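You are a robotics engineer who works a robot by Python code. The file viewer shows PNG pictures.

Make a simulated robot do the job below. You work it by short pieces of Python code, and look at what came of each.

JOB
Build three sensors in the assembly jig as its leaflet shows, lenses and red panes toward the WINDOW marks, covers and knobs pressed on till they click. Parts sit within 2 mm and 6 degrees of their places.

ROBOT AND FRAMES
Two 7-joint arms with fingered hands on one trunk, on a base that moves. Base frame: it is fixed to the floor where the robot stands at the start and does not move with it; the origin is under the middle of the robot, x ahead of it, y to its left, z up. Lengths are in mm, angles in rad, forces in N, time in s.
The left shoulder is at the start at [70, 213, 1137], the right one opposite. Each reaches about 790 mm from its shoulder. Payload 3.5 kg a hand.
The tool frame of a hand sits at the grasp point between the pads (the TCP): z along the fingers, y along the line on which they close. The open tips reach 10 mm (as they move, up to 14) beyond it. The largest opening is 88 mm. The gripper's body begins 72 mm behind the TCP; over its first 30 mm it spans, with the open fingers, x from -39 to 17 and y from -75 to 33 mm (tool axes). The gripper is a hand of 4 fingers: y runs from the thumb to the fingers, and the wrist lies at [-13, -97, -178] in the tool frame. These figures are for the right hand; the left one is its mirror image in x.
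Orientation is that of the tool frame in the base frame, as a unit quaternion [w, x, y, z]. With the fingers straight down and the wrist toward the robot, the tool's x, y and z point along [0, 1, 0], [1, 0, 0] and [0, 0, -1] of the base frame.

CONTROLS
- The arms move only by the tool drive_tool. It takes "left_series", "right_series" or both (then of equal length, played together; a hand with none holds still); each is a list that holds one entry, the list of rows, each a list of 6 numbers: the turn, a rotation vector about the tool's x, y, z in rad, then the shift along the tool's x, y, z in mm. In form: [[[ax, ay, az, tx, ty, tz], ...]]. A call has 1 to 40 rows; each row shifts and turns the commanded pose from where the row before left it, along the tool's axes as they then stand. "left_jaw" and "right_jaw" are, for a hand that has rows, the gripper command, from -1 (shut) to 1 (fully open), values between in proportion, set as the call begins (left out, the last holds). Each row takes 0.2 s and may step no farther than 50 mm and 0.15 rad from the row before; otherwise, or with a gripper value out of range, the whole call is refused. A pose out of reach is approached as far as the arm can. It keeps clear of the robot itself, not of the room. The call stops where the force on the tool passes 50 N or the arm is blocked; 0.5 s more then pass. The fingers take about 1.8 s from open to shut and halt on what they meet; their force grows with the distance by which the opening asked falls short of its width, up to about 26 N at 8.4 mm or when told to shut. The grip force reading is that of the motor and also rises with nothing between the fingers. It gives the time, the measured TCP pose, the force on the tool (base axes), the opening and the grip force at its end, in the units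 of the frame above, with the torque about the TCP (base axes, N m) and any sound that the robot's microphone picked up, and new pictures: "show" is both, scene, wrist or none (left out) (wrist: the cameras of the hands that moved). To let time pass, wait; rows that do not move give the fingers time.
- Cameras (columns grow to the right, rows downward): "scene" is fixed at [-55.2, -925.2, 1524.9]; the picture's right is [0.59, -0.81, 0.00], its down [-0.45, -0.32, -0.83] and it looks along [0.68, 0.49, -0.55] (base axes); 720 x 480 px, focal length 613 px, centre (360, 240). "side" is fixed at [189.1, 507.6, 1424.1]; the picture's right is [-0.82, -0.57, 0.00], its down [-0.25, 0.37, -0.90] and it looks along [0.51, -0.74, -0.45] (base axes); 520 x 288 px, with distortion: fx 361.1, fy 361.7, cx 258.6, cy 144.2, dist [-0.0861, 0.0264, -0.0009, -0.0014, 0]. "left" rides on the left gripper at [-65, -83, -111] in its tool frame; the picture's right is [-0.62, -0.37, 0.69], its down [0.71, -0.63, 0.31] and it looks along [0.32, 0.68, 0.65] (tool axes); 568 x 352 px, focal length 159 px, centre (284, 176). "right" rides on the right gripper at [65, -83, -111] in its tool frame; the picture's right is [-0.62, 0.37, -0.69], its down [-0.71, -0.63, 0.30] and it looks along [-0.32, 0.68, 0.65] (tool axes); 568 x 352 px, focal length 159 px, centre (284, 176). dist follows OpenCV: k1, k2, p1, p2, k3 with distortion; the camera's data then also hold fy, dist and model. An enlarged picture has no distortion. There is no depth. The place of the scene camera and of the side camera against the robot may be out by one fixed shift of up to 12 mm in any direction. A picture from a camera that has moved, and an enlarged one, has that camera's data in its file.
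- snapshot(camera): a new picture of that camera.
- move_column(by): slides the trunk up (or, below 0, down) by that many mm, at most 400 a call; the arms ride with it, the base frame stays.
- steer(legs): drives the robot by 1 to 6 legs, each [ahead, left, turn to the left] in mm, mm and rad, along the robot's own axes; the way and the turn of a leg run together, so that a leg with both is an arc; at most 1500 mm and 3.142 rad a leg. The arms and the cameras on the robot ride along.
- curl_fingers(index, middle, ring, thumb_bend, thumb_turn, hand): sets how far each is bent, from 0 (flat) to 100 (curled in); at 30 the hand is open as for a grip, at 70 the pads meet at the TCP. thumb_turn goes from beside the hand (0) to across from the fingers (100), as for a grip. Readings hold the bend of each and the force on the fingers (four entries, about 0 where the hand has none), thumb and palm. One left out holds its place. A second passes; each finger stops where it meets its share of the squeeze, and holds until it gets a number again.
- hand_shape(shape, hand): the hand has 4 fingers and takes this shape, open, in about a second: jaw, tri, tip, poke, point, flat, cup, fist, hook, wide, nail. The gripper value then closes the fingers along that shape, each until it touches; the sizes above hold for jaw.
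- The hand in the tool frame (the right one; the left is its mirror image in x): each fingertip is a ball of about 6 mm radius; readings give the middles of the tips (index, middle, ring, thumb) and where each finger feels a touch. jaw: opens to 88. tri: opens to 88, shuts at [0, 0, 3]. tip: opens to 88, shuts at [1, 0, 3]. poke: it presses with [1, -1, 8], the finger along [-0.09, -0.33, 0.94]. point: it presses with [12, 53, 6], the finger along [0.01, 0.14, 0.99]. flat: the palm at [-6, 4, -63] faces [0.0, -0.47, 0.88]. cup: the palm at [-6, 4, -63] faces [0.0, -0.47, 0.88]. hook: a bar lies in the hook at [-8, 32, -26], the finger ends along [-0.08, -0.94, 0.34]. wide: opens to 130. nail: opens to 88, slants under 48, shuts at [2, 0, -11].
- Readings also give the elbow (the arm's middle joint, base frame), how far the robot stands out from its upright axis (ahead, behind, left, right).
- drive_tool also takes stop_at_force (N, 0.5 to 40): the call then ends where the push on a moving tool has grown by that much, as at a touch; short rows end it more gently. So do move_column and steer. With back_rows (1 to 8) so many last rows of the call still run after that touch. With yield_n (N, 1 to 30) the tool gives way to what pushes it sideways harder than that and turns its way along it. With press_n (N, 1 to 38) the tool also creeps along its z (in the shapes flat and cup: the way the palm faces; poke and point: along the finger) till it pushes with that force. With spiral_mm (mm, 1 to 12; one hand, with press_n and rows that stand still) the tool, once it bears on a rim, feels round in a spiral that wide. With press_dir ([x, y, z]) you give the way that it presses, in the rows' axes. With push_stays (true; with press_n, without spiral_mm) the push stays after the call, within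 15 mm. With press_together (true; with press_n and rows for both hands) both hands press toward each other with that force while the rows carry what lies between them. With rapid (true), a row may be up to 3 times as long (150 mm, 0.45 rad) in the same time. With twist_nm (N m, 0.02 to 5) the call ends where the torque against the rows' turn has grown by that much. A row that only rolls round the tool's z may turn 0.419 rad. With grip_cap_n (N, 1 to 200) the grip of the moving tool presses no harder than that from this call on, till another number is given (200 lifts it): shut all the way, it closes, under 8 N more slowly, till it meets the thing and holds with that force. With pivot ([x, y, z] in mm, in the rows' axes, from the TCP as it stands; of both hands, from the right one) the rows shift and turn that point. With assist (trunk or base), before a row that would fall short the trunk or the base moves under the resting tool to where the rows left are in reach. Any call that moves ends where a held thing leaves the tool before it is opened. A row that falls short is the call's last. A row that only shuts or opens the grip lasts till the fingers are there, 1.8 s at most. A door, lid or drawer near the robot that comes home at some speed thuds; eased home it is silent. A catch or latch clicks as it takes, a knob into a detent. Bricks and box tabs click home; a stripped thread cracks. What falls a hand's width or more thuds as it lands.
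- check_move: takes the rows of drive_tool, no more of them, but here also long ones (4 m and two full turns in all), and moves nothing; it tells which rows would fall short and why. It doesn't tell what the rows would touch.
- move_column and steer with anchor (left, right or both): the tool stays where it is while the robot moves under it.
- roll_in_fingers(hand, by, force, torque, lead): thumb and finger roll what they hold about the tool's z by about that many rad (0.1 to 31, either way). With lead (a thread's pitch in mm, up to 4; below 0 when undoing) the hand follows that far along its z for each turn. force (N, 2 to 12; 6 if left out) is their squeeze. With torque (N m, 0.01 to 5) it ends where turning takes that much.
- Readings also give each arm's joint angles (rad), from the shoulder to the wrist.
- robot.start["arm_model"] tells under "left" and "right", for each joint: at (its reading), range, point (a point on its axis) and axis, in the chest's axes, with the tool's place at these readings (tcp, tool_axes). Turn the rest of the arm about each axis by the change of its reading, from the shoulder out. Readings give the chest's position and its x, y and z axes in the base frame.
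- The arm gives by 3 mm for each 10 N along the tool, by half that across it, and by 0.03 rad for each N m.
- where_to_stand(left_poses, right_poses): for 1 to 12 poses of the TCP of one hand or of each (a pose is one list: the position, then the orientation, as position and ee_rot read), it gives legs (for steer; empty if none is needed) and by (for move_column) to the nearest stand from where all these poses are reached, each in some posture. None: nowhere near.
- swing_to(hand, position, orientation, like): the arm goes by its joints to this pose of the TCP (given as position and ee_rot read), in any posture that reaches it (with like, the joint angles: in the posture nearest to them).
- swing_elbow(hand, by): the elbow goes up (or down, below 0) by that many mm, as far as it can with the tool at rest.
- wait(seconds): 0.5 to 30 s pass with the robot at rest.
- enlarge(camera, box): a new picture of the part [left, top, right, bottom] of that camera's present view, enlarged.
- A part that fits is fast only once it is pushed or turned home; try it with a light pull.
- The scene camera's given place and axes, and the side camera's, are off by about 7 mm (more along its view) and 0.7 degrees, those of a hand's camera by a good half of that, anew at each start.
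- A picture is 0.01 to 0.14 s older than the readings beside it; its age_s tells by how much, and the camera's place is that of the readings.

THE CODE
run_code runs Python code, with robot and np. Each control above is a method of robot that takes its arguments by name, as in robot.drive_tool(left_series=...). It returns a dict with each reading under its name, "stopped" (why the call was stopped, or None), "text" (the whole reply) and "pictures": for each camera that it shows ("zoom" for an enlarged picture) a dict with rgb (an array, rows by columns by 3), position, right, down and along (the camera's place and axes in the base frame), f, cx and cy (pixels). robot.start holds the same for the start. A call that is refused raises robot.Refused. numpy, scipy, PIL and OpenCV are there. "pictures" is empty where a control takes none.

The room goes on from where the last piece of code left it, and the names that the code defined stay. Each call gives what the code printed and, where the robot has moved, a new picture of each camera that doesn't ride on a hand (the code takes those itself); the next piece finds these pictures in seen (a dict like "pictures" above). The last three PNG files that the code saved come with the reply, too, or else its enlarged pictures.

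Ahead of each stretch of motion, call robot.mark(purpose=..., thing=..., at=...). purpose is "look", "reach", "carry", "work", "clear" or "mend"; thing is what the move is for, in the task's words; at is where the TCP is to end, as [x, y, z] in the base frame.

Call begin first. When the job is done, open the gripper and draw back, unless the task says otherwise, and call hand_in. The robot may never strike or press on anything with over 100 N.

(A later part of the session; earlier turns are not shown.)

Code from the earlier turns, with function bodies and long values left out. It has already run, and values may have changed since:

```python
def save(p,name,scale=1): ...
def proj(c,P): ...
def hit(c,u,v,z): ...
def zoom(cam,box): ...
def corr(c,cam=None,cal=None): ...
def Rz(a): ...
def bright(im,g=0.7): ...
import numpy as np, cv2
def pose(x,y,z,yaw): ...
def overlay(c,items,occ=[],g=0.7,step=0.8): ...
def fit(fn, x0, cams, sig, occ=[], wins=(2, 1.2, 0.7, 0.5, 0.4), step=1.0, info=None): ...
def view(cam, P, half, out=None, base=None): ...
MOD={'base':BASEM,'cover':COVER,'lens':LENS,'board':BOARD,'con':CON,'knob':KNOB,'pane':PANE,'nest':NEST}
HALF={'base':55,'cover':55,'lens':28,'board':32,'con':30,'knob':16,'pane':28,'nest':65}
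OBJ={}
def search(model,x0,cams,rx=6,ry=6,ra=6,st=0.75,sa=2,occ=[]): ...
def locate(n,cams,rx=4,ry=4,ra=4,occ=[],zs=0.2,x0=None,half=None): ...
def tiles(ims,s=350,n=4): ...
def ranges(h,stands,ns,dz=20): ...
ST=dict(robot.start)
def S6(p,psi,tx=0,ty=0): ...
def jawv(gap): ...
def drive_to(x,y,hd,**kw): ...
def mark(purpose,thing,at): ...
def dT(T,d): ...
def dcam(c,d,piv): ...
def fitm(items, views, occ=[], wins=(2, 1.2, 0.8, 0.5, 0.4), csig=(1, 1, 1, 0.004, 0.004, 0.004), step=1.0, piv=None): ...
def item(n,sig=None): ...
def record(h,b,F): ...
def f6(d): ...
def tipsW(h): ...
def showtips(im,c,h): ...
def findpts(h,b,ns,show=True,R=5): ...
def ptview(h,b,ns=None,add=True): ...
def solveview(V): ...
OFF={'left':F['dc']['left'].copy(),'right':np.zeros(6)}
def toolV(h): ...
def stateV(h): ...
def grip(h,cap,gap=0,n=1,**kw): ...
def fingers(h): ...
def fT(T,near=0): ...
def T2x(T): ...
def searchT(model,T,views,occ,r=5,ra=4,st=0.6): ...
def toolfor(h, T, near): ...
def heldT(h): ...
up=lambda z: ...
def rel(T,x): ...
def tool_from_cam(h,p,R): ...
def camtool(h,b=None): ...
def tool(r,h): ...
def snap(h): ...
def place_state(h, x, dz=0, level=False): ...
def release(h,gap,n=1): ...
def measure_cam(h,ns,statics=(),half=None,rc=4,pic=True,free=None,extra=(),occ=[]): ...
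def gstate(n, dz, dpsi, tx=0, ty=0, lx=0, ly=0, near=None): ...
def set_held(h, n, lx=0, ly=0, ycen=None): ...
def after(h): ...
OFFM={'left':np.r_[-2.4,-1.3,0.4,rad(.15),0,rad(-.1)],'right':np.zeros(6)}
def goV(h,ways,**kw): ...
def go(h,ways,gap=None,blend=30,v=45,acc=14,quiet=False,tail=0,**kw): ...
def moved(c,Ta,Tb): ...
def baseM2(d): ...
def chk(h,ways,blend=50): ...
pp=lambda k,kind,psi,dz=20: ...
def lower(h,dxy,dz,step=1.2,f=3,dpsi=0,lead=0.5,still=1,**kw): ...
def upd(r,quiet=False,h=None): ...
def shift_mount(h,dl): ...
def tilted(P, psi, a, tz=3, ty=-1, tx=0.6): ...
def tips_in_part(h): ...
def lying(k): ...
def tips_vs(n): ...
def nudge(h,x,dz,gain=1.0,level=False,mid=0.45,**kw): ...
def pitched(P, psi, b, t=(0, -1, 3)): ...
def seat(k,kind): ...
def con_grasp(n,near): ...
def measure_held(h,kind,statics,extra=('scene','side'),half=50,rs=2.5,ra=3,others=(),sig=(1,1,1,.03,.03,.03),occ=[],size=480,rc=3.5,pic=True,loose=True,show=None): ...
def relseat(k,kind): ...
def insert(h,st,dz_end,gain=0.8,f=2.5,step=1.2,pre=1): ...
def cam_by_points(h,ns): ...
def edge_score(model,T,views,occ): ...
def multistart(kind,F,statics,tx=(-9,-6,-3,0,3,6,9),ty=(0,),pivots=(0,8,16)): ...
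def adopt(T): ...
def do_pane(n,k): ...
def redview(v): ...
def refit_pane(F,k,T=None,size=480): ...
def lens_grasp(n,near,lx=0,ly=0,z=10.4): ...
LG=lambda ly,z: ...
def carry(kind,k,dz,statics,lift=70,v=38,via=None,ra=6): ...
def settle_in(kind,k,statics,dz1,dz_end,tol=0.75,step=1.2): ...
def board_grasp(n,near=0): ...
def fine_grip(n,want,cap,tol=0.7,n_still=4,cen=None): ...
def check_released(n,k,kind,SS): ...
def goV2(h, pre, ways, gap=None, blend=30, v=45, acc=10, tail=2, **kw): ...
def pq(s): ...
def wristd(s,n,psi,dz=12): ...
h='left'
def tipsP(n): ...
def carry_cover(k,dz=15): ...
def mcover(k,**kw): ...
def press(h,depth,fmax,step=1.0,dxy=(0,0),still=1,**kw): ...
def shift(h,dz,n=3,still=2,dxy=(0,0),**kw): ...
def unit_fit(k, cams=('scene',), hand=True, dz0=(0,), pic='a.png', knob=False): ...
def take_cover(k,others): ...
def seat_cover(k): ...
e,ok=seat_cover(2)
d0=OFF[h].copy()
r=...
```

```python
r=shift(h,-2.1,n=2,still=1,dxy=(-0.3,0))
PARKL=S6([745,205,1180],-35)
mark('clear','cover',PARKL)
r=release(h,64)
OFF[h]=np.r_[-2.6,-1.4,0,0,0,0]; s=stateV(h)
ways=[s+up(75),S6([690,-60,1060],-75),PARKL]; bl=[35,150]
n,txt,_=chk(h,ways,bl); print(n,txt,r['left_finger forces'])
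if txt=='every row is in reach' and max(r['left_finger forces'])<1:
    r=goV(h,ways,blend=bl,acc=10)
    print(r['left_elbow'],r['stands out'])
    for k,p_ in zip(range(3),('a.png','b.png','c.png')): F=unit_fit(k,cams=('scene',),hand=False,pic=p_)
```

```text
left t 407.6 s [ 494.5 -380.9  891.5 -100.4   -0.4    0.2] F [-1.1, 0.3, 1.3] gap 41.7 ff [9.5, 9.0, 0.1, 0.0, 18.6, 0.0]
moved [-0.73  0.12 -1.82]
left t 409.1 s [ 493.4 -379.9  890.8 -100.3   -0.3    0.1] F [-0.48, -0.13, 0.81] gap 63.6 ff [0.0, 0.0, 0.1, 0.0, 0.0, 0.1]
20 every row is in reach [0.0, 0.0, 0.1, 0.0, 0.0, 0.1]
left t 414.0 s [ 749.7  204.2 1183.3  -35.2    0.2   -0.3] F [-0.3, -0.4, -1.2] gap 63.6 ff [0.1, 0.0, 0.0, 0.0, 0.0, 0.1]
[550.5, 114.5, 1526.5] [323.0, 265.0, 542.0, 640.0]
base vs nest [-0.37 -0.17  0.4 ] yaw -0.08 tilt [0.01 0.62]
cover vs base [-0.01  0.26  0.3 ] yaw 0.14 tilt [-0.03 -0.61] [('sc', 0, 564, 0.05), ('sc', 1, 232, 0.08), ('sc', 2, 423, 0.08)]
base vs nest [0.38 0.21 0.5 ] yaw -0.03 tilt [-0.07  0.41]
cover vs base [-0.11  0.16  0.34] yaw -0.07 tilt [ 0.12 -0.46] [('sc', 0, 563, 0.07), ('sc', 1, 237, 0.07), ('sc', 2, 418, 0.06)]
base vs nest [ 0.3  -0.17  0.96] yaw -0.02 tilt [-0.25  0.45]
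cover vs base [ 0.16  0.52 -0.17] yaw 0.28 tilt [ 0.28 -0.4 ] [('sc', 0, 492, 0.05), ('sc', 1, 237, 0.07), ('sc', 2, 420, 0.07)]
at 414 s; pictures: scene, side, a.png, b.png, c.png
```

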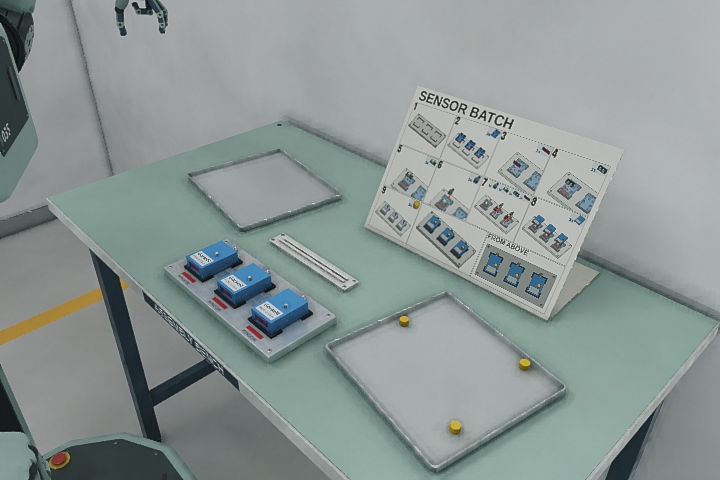

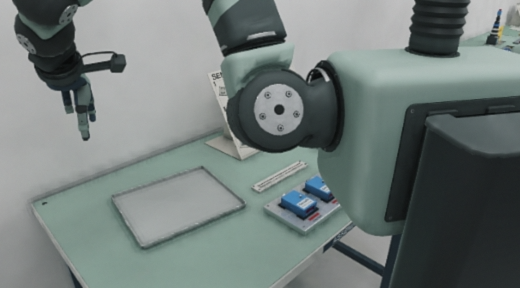

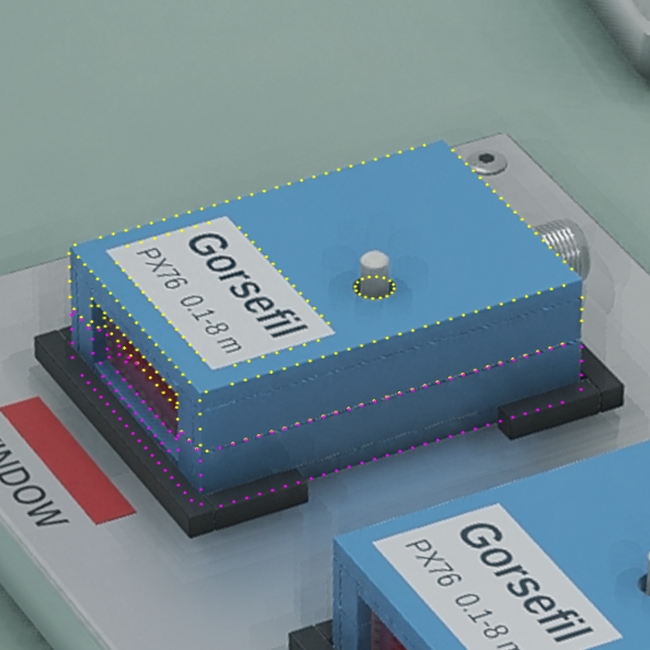

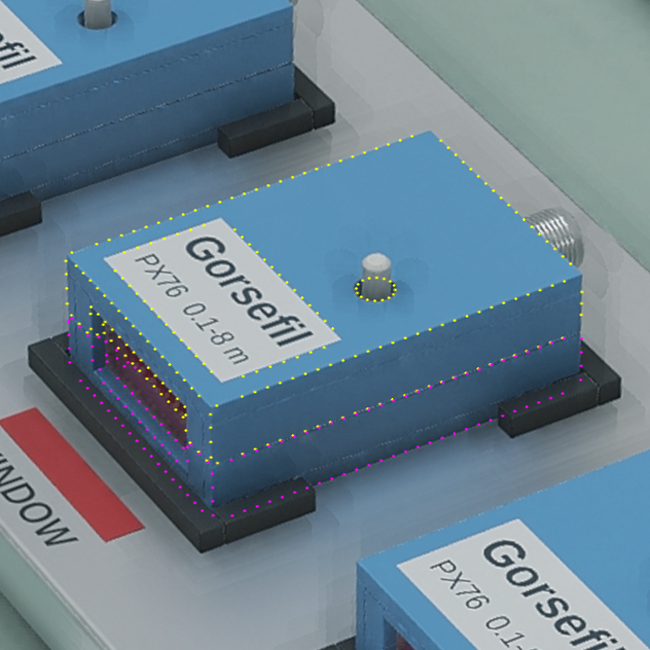

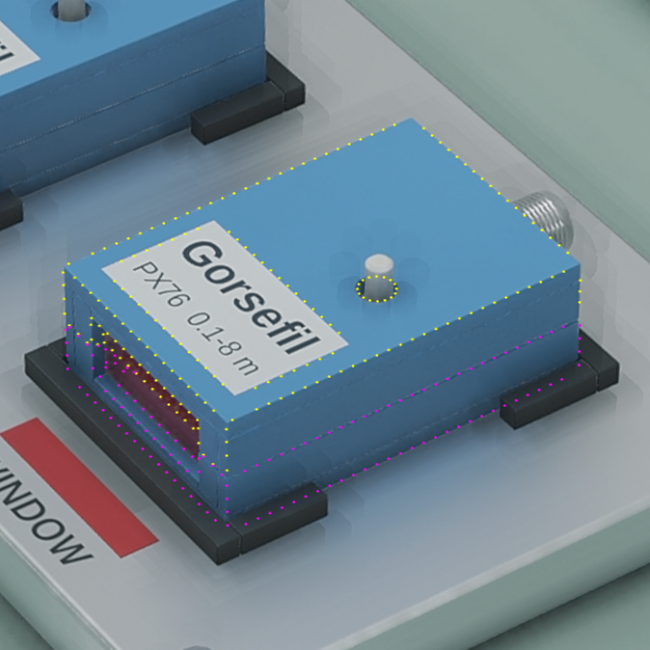

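```python
ims=[view('scene',OBJ['knob%d'%k][:3]+[0,0,5],16,out=400)['rgb'] for k in range(3)]
z1=zoom('scene',[368,190,488,270])['rgb']; z2=zoom('scene',[455,235,575,315])['rgb']
print(z1.shape)
save(tiles(ims,400,3),'a.png'); save(np.hstack([z1,z2]),'b.png')
print(MOD['knob'])
```

```text
(480, 720, 3)
[('cyl', array([0., 0., 0.]), 2, np.float64(7.527898913815646), np.float64(10.78364400064161), True)]
at 414 s; pictures: a.png, b.png
```

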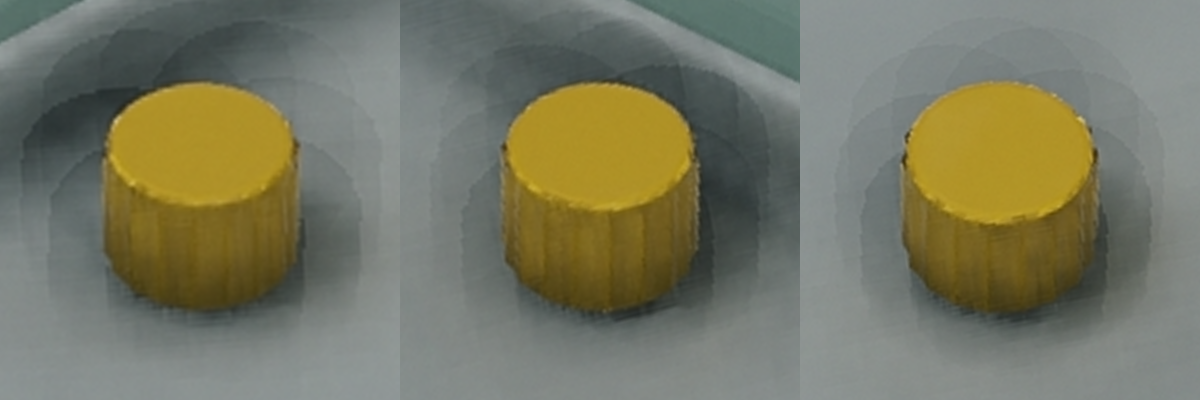

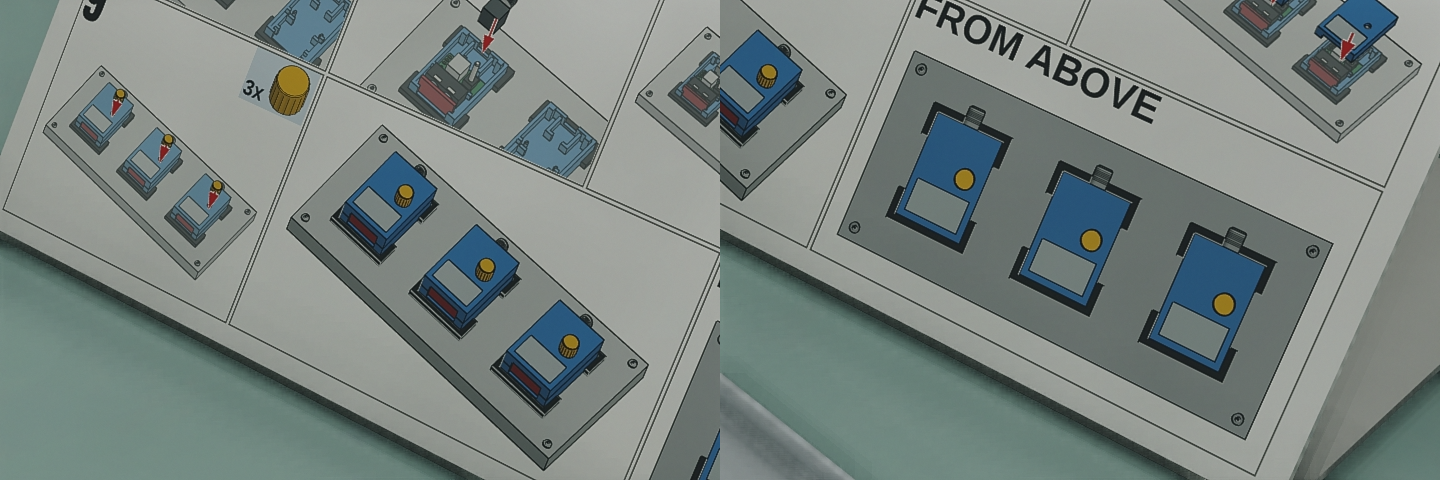

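```python
reqK=[('knob0',0),('knob1',0),('knob2',0),('nest0',-10),('nest1',-10),('nest2',-10)]
st=[(x,y,hd,1256) for x in (60,100) for y in (-320,-270,-220) for hd in (-10,5,20)]
rg=ranges('right',st,[n for n,_ in reqK],25)
for s_,a in zip(st,rg): print(s_,[tuple(b) for b in a.round().astype(int).tolist()] if not np.isnan(a).any() else a.round().tolist())
# rim clearance round the knobs
ims=[]
for k in range(3):
    P=OBJ['knob%d'%k][:3]; v=view('scene',P+[0,0,5],55,out=450); im=v['rgb'].copy()
    for rr,col in [(20,(0,255,0)),(25,(255,255,0)),(30,(255,0,0))]:
        for u in proj(v,np.array([P+[rr*np.cos(a),rr*np.sin(a),10] for a in np.arange(0,6.28,np.pi/18)])): cv2.circle(im,(int(u[0]),int(u[1])),1,col,-1)
    u=proj(v,np.array([P+[0,0,10],P+[30,0,10]])).astype(int); cv2.line(im,tuple(u[0].tolist()),tuple(u[1].tolist()),(0,0,255),1)
    ims.append(im)
save(tiles(ims,450,3),'a.png')
```

```text
(60, -320, -10, 1256) [(-80, 100), (-101, 44), (-220, 215), (-11, 94), (-18, 137), (-48, 187)]
(60, -320, 5, 1256) [(-188, 242), (-135, 70), (-226, 199), (-13, 147), (-41, 209), (-172, 203)]
(60, -320, 20, 1256) [(-202, 233), (-160, 85), (-235, 185), (-42, 238), (-161, 219), (-173, 212)]
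(60, -270, -10, 1256) [(-96, 94), (-95, 30), (-226, 214), (-35, 115), (-28, 157), (-74, 216)]
(60, -270, 5, 1256) [(-179, 146), (-124, 51), (-232, 198), (-27, 173), (-72, 228), (-179, 206)]
(60, -270, 20, 1256) [(-209, 226), (-145, 60), (-241, 189), (-72, 253), (-167, 218), (-182, 213)]
(60, -220, -10, 1256) [(-121, 84), (-84, 11), (-206, 129), (-19, 131), (-49, 181), (-111, 209)]
(60, -220, 5, 1256) [(-170, 125), (-114, 31), (-238, 202), (-43, 202), (-173, 212), (-187, 203)]
(60, -220, 20, 1256) [(-215, 225), (-134, 41), (-245, 190), (-162, 228), (-175, 215), (-192, 208)]
(100, -320, -10, 1256) [(-100, 135), (-127, 68), (-223, 202), (-18, 107), (-11, 149), (-41, 179)]
(100, -320, 5, 1256) [(-198, 232), (-161, 94), (-230, 190), (-5, 160), (-33, 192), (-169, 201)]
(100, -320, 20, 1256) [(-203, 222), (-203, 127), (-239, 176), (-33, 237), (-157, 218), (-170, 210)]
(100, -270, -10, 1256) [(-111, 129), (-117, 48), (-229, 201), (-2, 128), (-26, 164), (-78, 182)]
(100, -270, 5, 1256) [(-204, 231), (-146, 69), (-236, 189), (-19, 181), (-69, 201), (-177, 198)]
(100, -270, 20, 1256) [(-210, 220), (-172, 83), (-245, 180), (-73, 222), (-164, 216), (-180, 205)]
(100, -220, -10, 1256) [(-152, 113), (-106, 29), (-235, 205), (-17, 143), (-42, 173), (-185, 185)]
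(100, -220, 5, 1256) [(-211, 229), (-136, 49), (-242, 188), (-40, 215), (-171, 199), (-186, 199)]
(100, -220, 20, 1256) [(-217, 213), (-152, 53), (-250, 180), (-159, 216), (-172, 213), (9, 199)]
at 414 s; pictures: a.png
```

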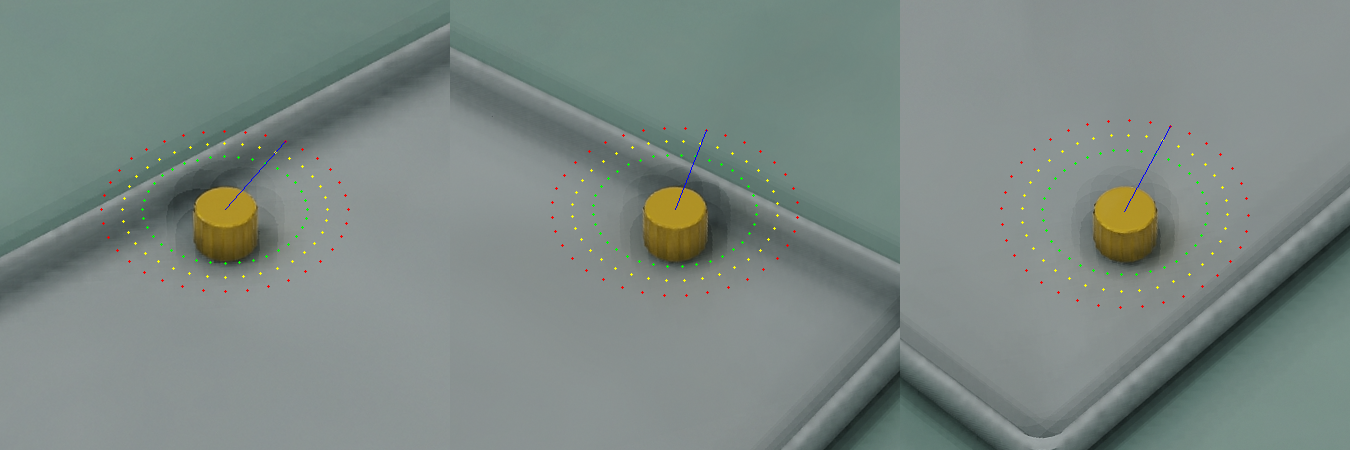

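```python
ims=[]
for k in range(2):
    P=OBJ['knob%d'%k][:3]; v=view('scene',P+[0,0,5],70)
    V,U=np.mgrid[:600,:600]; X=np.stack([P[0]+(300-V)/6,P[1]+(300-U)/6,np.full(U.shape,867.2)],-1)
    m=proj(v,X).astype(np.float32); im=cv2.remap(v['rgb'],m[...,0],m[...,1],cv2.INTER_CUBIC); im=np.ascontiguousarray(bright(im))
    for t in range(0,601,60): cv2.line(im,(t,0),(t,599),(255,0,0),1); cv2.line(im,(0,t),(599,t),(255,0,0),1)
    ims.append(im)
save(np.hstack(ims),'a.png')
bs=corr(robot.snapshot(camera='scene')['pictures']['scene'],'scene')
print([hit(bs,*uv,867).round() for uv in [(327,344),(446,292),(566,390),(435,469)]])
```

```text
[array([ 489., -479.,  867.]), array([ 713., -566.,  867.]), array([ 614., -816.,  867.]), array([ 390., -729.,  867.])]
at 414 s; pictures: a.png
```

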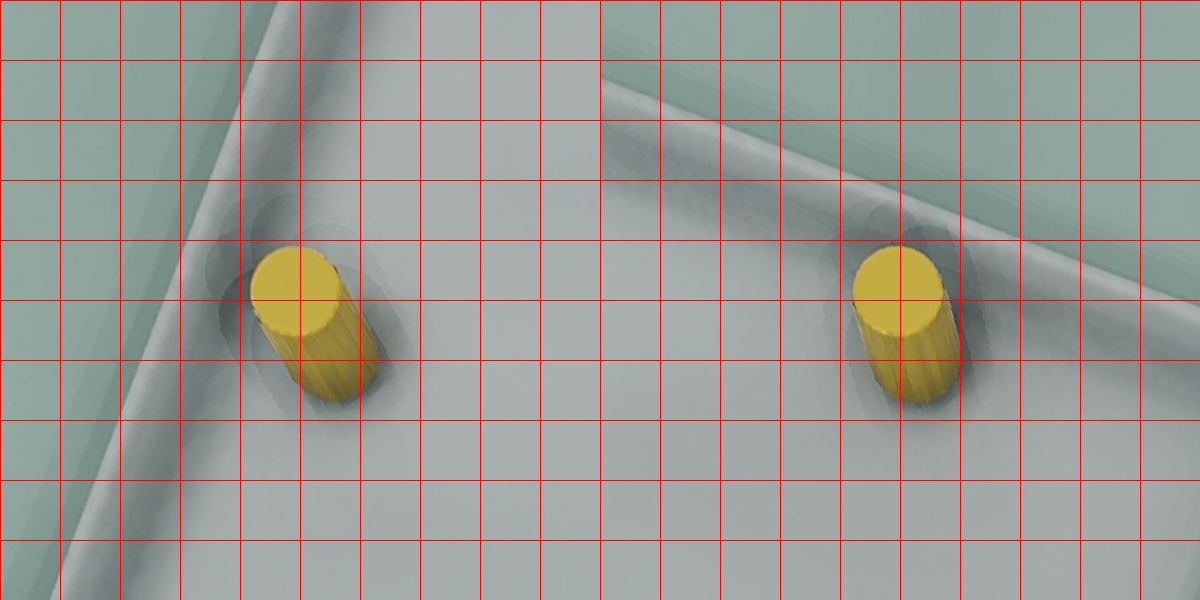

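```python
h='right'
mark('reach','knob',OBJ['knob2'][:3]+[0,0,9])
r=drive_to(85,-275,20); print(r['stopped'])
OFF[h]=OFFM[h].copy()
ims=[]
for k in range(3):
    n='knob%d'%k; x,i,vs=locate(n,['scene','side'],rx=2,ry=2); print(n,x,i,x-OBJ[n])
    ims+=[overlay(v,[(MOD['knob'],pose(*x))],[],step=1.2) for v in vs]
save(tiles([ims[j] for j in (0,2,4,1,3,5)],330,3),'a.png')
print(HALF,MOD['board'])
```

```text
left t 417.4 s [ 161.7  277.1 1182.4   28.5    0.4    0.3] F [1.2, 0.4, -0.2] gap 63.6 ff [0.0, 0.0, 0.0, 0.0, 0.0, 0.1]
right t 417.4 s [ 482.4 -691.  1039.4   46.4    0.2   -0.1] F [0.7, -0.3, 0.3] gap 25.2 ff [0.0, 0.0, 0.1, 0.0, 0.1, 0.1]
[91.9, -270.2, 0.37] [92.3, -272.1, 1260.5]
None
knob0 [ 608.19 -546.45  857.96   -0.05] [('scene', 79, 0.05), ('side', 74, 0.08)] [-0.1  -0.05  0.17  0.  ]
knob1 [ 630.4  -746.31  857.91    0.01] [('scene', 79, 0.04), ('side', 77, 0.14)] [-0.    0.02  0.11 -0.  ]
knob2 [ 464.77 -717.46  857.89    0.1 ] [('scene', 78, 0.07), ('side', 75, 0.09)] [-0.08 -0.03  0.13 -0.  ]
{'base': 55, 'cover': 55, 'lens': 28, 'board': 32, 'con': 30, 'knob': 16, 'pane': 28, 'nest': 65, 'rack': 40, 'lenz': 30, 'leny': 32} [('box', array([-12., -21.,   0.]), array([12.  , 21.  ,  1.45]), True), ('box', array([-7.  , -2.9 ,  1.45]), array([ 8.9 , 12.  , 12.92]), True), ('box', array([ -2.87, -15.72,   1.45]), array([ 6.67, -6.18,  7.12]), True), ('cyl', array([  1.9 , -10.95,   7.12]), 2, 2.5, 19.98, True), ('circ', array([[-4.85, 16.5 ,  1.47],
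       [-5.16, 17.65,  1.47],
       [-6.  , 18.49,  1.47],
       [-7.15, 18.8 ,  1.47],
       [-8.3 , 18.49,  1.47],
       [-9.14, 17.65,  1.47],
       [-9.45, 16.5 ,  1.47],
       [-9.14, 15.35,  1.47],
       [-8.3 , 14.51,  1.47],
       [-7.15, 14.2 ,  1.47],
       [-6.  , 14.51,  1.47],
       [-5.16, 15.35,  1.47]])), ('circ', array([[ -4.85, -16.5 ,   1.47],
       [ -5.16, -15.35,   1.47],
       [ -6.  , -14.51,   1.47],
       [ -7.15, -14.2 ,   1.47],
       [ -8.3 , -14.51,   1.47],
       [ -9.14, -15.35,   1.47],
       [ -9.45, -16.5 ,   1.47],
       [ -9.14, -17.65,   1.47],
       [ -8.3 , -18.49,   1.47],
       [ -7.15, -18.8 ,   1.47],
       [ -6.  , -18.49,   1.47],
       [ -5.16, -17.65,   1.47]]))]
at 417 s; pictures: scene, side, a.png
```

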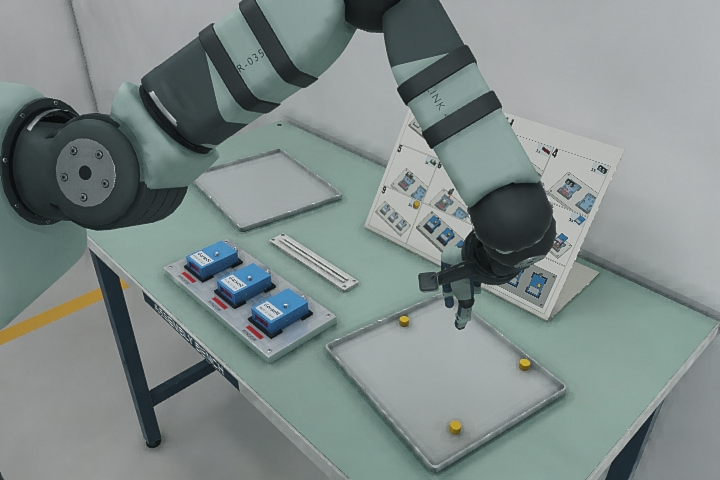

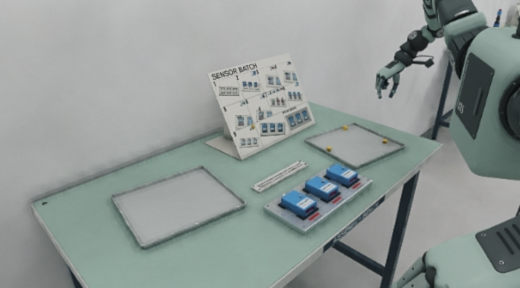

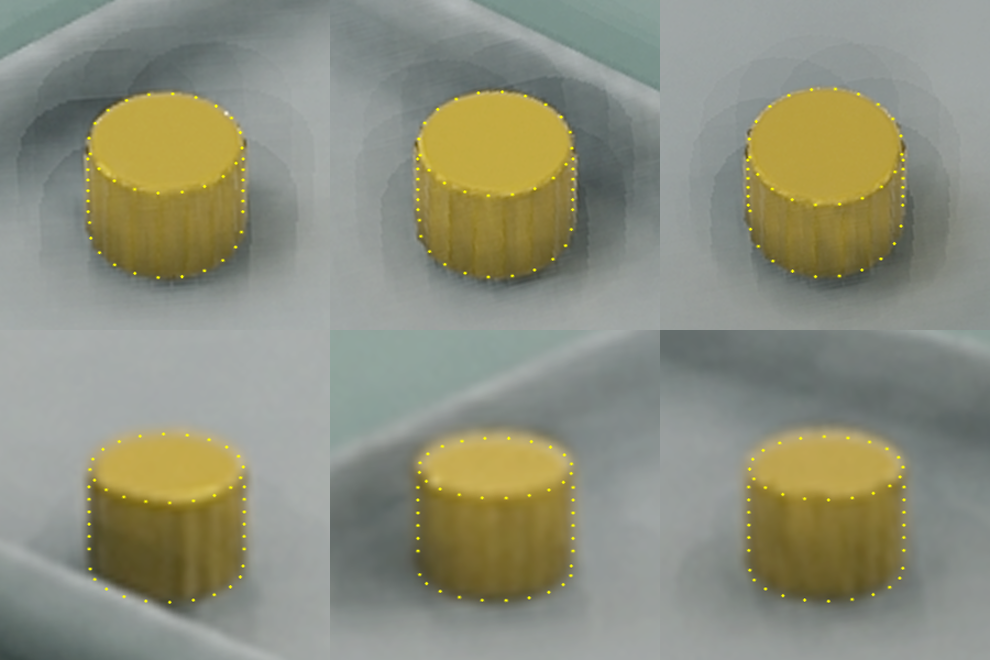

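```python
MOD['shaft']=[('cyl',np.array([0.,0,0]),2,2.5,5.6,True)]; HALF['shaft']=12
def fit_unit(k,cams=('scene','side')):
    n='cover%d'%(k+3); x0=OBJ.get(n,seat(k,'cover')+[0,0,.5,0])
    x,i,vs=locate(n,cams,rx=1.5,ry=1.5,ra=1,x0=x0,zs=1.0); OBJ[n]=x
    print(n,fT(rel(pose(*x),OBJ['nest%d'%k])),i)
    c=x[:3]+Rz(x[3])@[4.19,-11,12.53]; s0=np.r_[c,0.]
    vs=[view(cm,c+[0,0,3],12,out=400) for cm in cams]
    x1=search(MOD['shaft'],s0,vs,1.2,1.2,0,st=.2)
    xs,i=fit(lambda x:(MOD['shaft'],pose(*x)),x1,vs,[2,2,.02,1e-4],wins=(.8,.5,.4)); OBJ['shaft%d'%k]=xs
    print('shaft vs hole',Rz(-x[3])@(xs[:3]-c),i)
    return [overlay(v,[(MOD['shaft'],pose(*xs)),(MOD['cover'],pose(*x))],[],step=0.7) for v in vs]
ims=sum([fit_unit(k) for k in range(3)],[])
save(tiles([ims[j] for j in (0,2,4,1,3,5)],400,3),'a.png')
```

```text
cover3 [-0.53  0.09 13.08] yaw 0.13 tilt [0. 0.] [('scene', 562, 0.06), ('side', 514, 0.07)]
shaft vs hole [0.14 0.1  0.  ] [('scene', 38, 0.1), ('side', 39, 0.12)]
cover4 [ 0.3  0.5 13.1] yaw -0.02 tilt [0. 0.] [('scene', 565, 0.06), ('side', 538, 0.09)]
shaft vs hole [ 0.13 -0.    0.  ] [('scene', 39, 0.09), ('side', 37, 0.14)]
cover5 [ 0.38  0.43 13.07] yaw 0.33 tilt [0. 0.] [('scene', 566, 0.07), ('side', 514, 0.1)]
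shaft vs hole [ 0.36 -0.14  0.  ] [('scene', 39, 0.05), ('side', 38, 0.14)]
at 417 s; pictures: a.png
```

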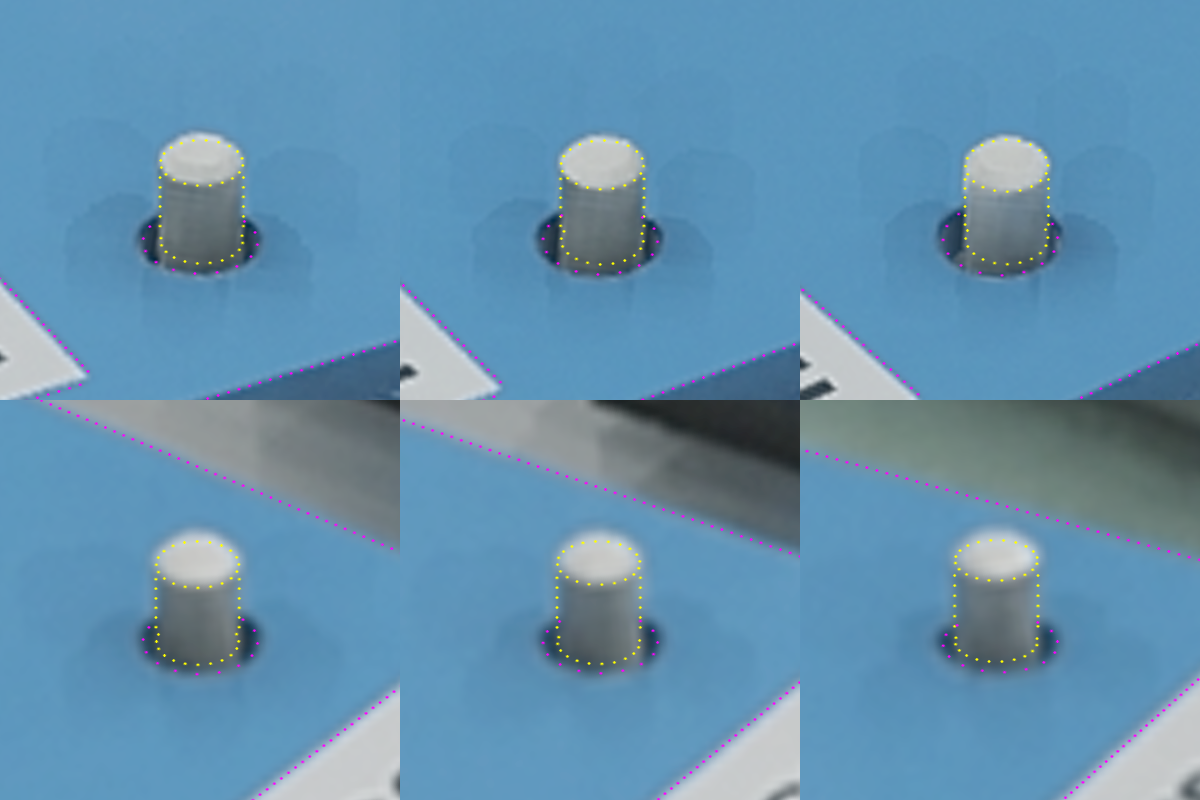

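```python
def knob_grasp(n,psi,hz=6.0): return pitched(OBJ[n][:3]+[0,0,hz],psi,0,(0,-0.3,3.3))
for k in range(3): OBJ['knob%d'%k][3]=0
g=knob_grasp('knob2',0); t=S6(OBJ['shaft0'][:3]+[0,0,9.3],-10)
print(g,chk(h,[g+up(60),g,g+up(80),t+up(50),t],[20,1,30,25])[:2])
mark('reach','knob',g)
r=goV(h,[g+up(70),g+up(19)],blend=[40],acc=9,tail=2)
F=measure_cam(h,['knob2','knob0','knob1'],extra=('scene','side'),half=30); tipsP('knob2'); print(r['right_fingertips'],r['right_elbow'])
save(snap(h)['rgb'],'b.png')
```

```text
[ 465.15 -717.44  867.06    0.      0.      0.  ] (24, 'right hand would fall short: row 14, 15, 16, 17, 18, 19, 20, 21 (row 14: joint 4 at its end (1 is at the shoulder); short by 26.0 mm and 0.017 rad; another posture of the arm reaches the last pose; with assist the robot looks for a place from which the rows are in reach)')
right t 420.2 s [ 469.  -718.1  884.7   -0.1   -0.2    0.1] F [0.3, 0.4, -0.1] gap 25.2 ff [0.1, 0.1, 0.0, 0.0, 0.0, 0.1]
cam off [-2.18  0.76 -0.03] mm [-0.01  0.09  0.05] deg [('ri', 0, 57, 0.08), ('ri', 1, 78, 0.1), ('ri', 2, 78, 0.06), ('sc', 0, 42, 0.09), ('si', 0, 74, 0.11)]
toolV [ 466.83 -717.32  884.71   -0.01   -0.21    0.15]
tips in part frame [[22.2, -0.1, 22.6], [-17.7, -0.4, 24.9]]
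[[-0.2, 20.2, 4.3], [-7.5, -2.9, -40.3], [-20.7, -6.1, -47.0], [-0.5, -19.7, 2.1]] [382.9, -687.8, 1333.4]
at 420 s; pictures: scene, side, a.png, b.png
```

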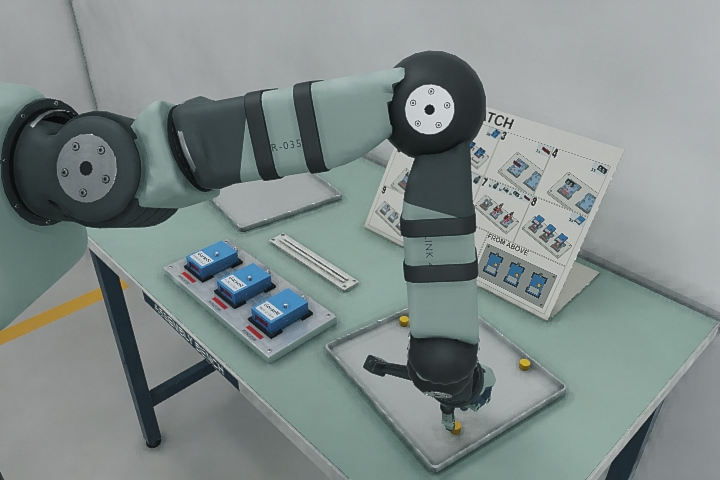

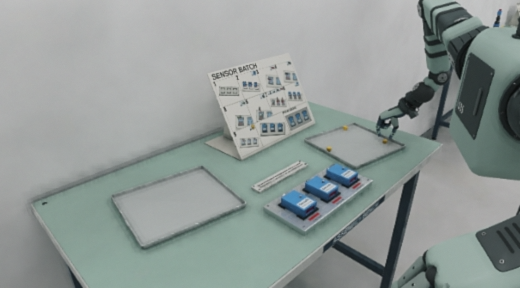

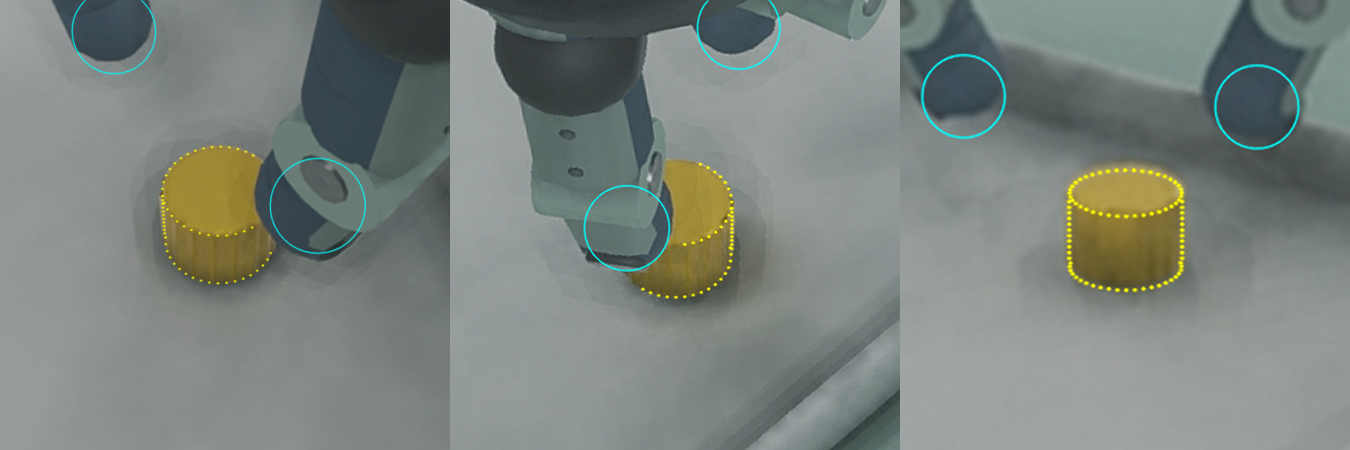

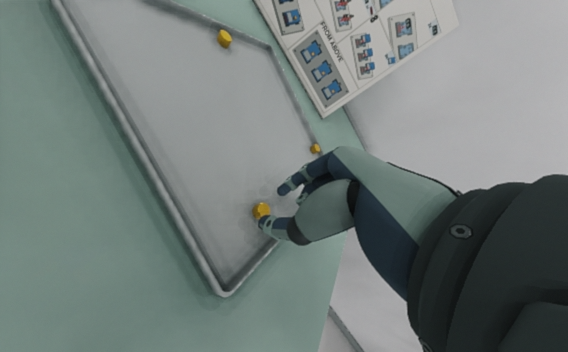

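```python
g=knob_grasp('knob2',0)
for k in (0,2):
  for psi in (-10,10,30):
    t=S6(OBJ['shaft%d'%k][:3]+[0,0,9.3],psi)
    for via in ([],[S6([560,-480,950],(psi+0)/2)]):
        print(k,psi,len(via),chk(h,[g,g+up(80)]+via+[t+up(50),t],[1,30]+[120]*len(via)+[25])[1][:150])
save(np.zeros((8,8,3),np.uint8),'a.png')
```

```text
0 -10 0 right hand would fall short: row 7, 8, 9, 10, 11, 12, 13, 14, 15 (row 7: joint 4 at its end (1 is at the shoulder); short by 7.0 mm and 0.0 rad; anoth
0 -10 1 every row is in reach
0 10 0 right hand would fall short: row 8, 9, 10, 11, 12, 13, 14, 15 (row 8: joint 4 at its end (1 is at the shoulder); short by 32.0 mm and 0.017 rad; anoth
0 10 1 every row is in reach
0 30 0 right hand would fall short: row 8, 9, 10, 11 (row 8: joint 4 at its end (1 is at the shoulder); short by 10.0 mm and 0.0 rad; another posture of the 
0 30 1 every row is in reach
2 -10 0 right hand would fall short: row 7, 8, 9, 10 (row 7: joint 4 at its end (1 is at the shoulder); short by 27.0 mm and 0.017 rad; another posture of the
2 -10 1 right hand would fall short: row 11 (row 11: joint 4 at its end (1 is at the shoulder); short by 38.0 mm and 0.035 rad; another posture of the arm rea
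2 10 0 right hand would fall short: row 7, 8, 9, 10 (row 7: joint 4 at its end (1 is at the shoulder); short by 5.0 mm and 0.0 rad; another posture of the ar
2 10 1 right hand would fall short: row 11 (row 11: joint 4 at its end (1 is at the shoulder); short by 31.0 mm and 0.017 rad; another posture of the arm rea
2 30 0 right hand would fall short: row 8, 9, 10 (row 8: joint 4 at its end (1 is at the shoulder); short by 11.0 mm and 0.017 rad; another posture of the ar
2 30 1 right hand would fall short: row 11 (row 11: joint 4 at its end (1 is at the shoulder); short by 9.0 mm and 0.017 rad; another posture of the arm reac
at 420 s; pictures: scene, side, a.png
```

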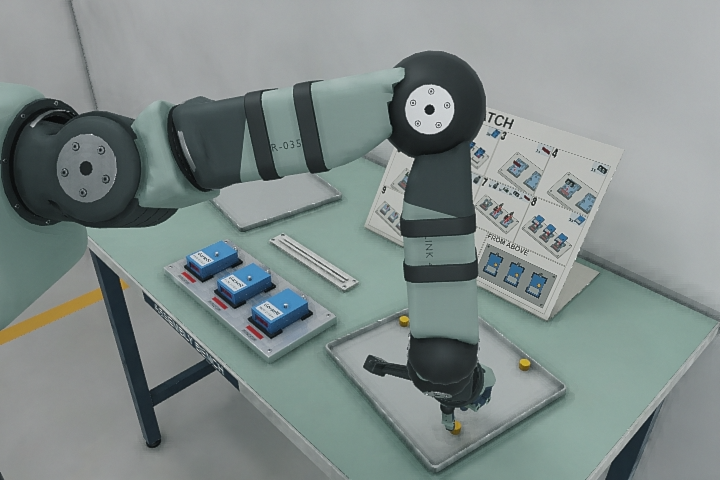

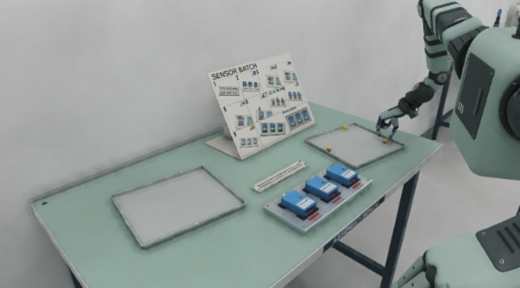

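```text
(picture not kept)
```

```python
g=knob_grasp('knob2',0,6.2)
r=goV(h,[g+up(9),g],acc=5,v=7,blend=4,tail=2)
F=measure_cam(h,['knob2','knob0','knob1'],extra=('scene','side'),half=26); a=tipsP('knob2'); print(r['right_fingertips'])
```

```text
right t 421.5 s [ 466.4 -719.2  867.7   -0.    -0.3    0.1] F [-0.4, -0.1, -0.5] gap 25.2 ff [0.1, 0.0, 0.0, 0.1, 0.0, 0.0]
cam off [-2.29  0.87 -0.05] mm [0.07 0.02 0.06] deg [('ri', 0, 67, 0.07), ('ri', 1, 78, 0.09), ('ri', 2, 77, 0.07), ('si', 0, 73, 0.09)]
toolV [ 464.09 -718.3   867.63    0.01   -0.19    0.1 ]
tips in part frame [[19.4, -1.1, 5.5], [-20.5, -1.4, 7.8]]
[[-0.2, 20.2, 4.3], [-7.5, -2.9, -40.3], [-20.7, -6.1, -47.0], [-0.5, -19.7, 2.1]]
at 422 s; pictures: scene, side, a.png
```

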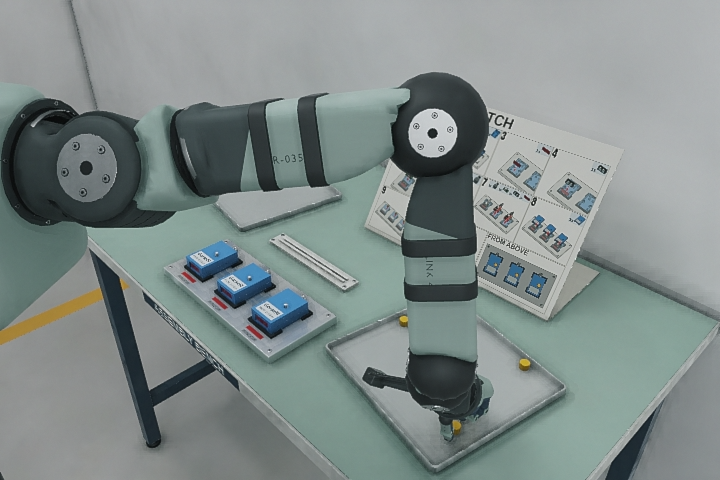

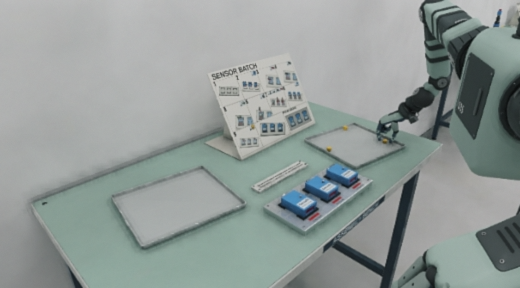

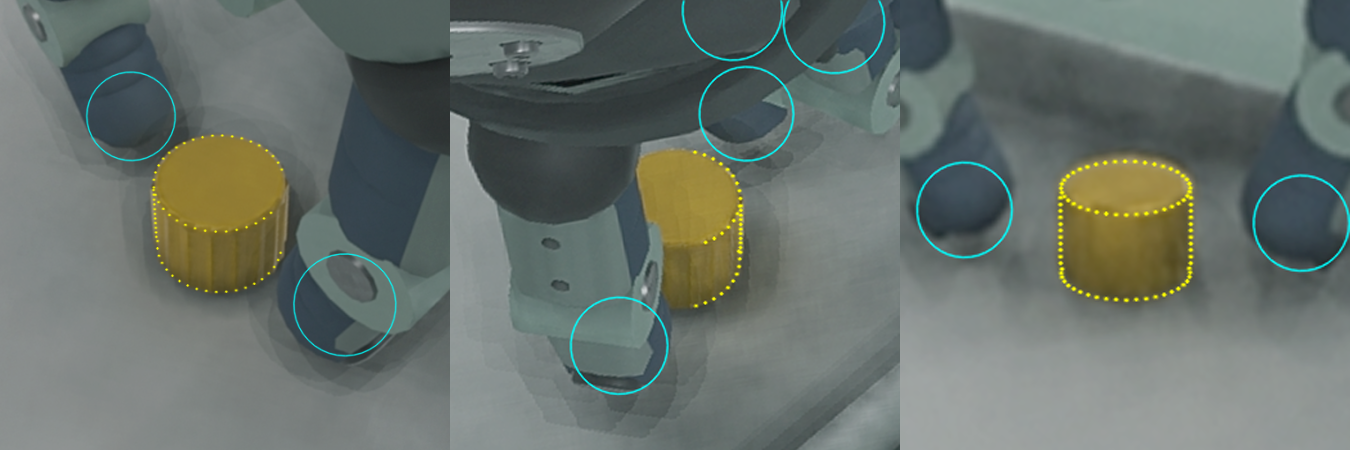

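```python
def knob_err(n,hz=6.0):
    p,R=toolV(h); tp=np.array(ST[h+'_fingertips'])[[0,3]].mean(0); c=R.T@(OBJ[n][:3]+[0,0,hz]-p); e=c-[tp[0],-0.3,3.4]; print('knob vs pinch (tool axes)',e); return e
def pinch_knob(n,refs,cap=6,tol=0.7):
    e=knob_err(n); p,R=toolV(h); Tv=p.copy()
    if abs(e[1])<1.5: e[1]=0
    if e[2]<0: e[2]*=0.3
    if np.abs(e).max()>tol:
        d=R@(e*[.75,.8,.7]); goV(h,[stateV(h)+np.r_[d,0,0,0]],acc=3,quiet=True); 
        measure_cam(h,[n]+refs,half=26,pic=False); e=knob_err(n); Tv=toolV(h)[0].copy()
        if abs(e[0])>1.0 or abs(e[2])>1.3: return None
    r=grip(h,cap,n=8); OFF[h][:3]=Tv-tool(ST,h)[0]; set_held(h,n,0,0); print(r['right_touch']); return r
def look_knob(n,refs,half=24):
    # knob in the pinch, fitted freely
    b=snap(h); fg=[fingers(h)]; pv=tool(ST,h)[0]; T=heldT(h)
    vs=[dcam(view(h,T[0]+[0,0,5],half,base=b),OFF[h],pv)]+[dcam(view(h,OBJ[m][:3]+[0,0,5],18,base=b),OFF[h],pv) for m in refs]
    ex=[view(c,T[0]+[0,0,5],half) for c in ('scene','side')]
    F=fitm([[MOD['knob'],T,(1.5,1.5,1.5,.06,.06,1e-4)]]+[item(m) for m in refs],vs+ex,occ=fg,wins=(1.5,1,.6,.4),csig=(.5,.5,.5,.002,.002,.002),piv=pv+OFF[h][:3])
    p,R=toolV(h); Tn=F['T'][0]; print('knob',Tn[0],'axis',Tn[1][:,2],'in hand',R.T@(Tn[0]-p),[i for i in F['inf'] if i[2]>10])
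    save(tiles([overlay(v,[(MOD['knob'],Tn)],fg,step=1.0) for v in [F['views'][0]]+F['views'][len(vs):]],450,3),'a.png'); return F
r=pinch_knob('knob2',['knob0','knob1'])
if r: F=look_knob('knob2',['knob0','knob1'])
```

```text
knob vs pinch (tool axes) [1.23 1.07 0.47]
cam off [-2.67  1.2   0.13] mm [0.02 0.15 0.1 ] deg [('ri', 0, 61, 0.06), ('ri', 1, 78, 0.11), ('ri', 2, 75, 0.1)]
toolV [ 464.55 -717.79  866.73    0.03   -0.17    0.09]
knob vs pinch (tool axes) [ 0.71  0.61 -0.43]
right t 424.5 s [ 467.2 -719.   866.6   -0.1   -0.2   -0.1] F [0.16, -0.01, 0.16] gap 10.4 ff [5.7, 0.0, 0.0, 0.0, 5.9, 0.0]
tips [[0.7, 10.1, 3.2], [-6.7, -2.3, -49.9], [-20.8, -5.8, -54.6], [0.2, -13.5, 2.0]]
predicted in hand [ 0.38 -1.7   8.97]
[[0.9, 6.0, 2.7], None, None, [-0.3, -7.5, 3.3]]
knob [ 464.   -717.16  858.33] axis [0.02 0.01 1.  ] in hand [ 0.65 -0.53  8.4 ] [('ri', 0, 35, 0.2), ('ri', 1, 78, 0.1), ('ri', 2, 76, 0.08), ('sc', 0, 27, 0.06), ('si', 0, 44, 0.11)]
at 425 s; pictures: scene, side, a.png
```

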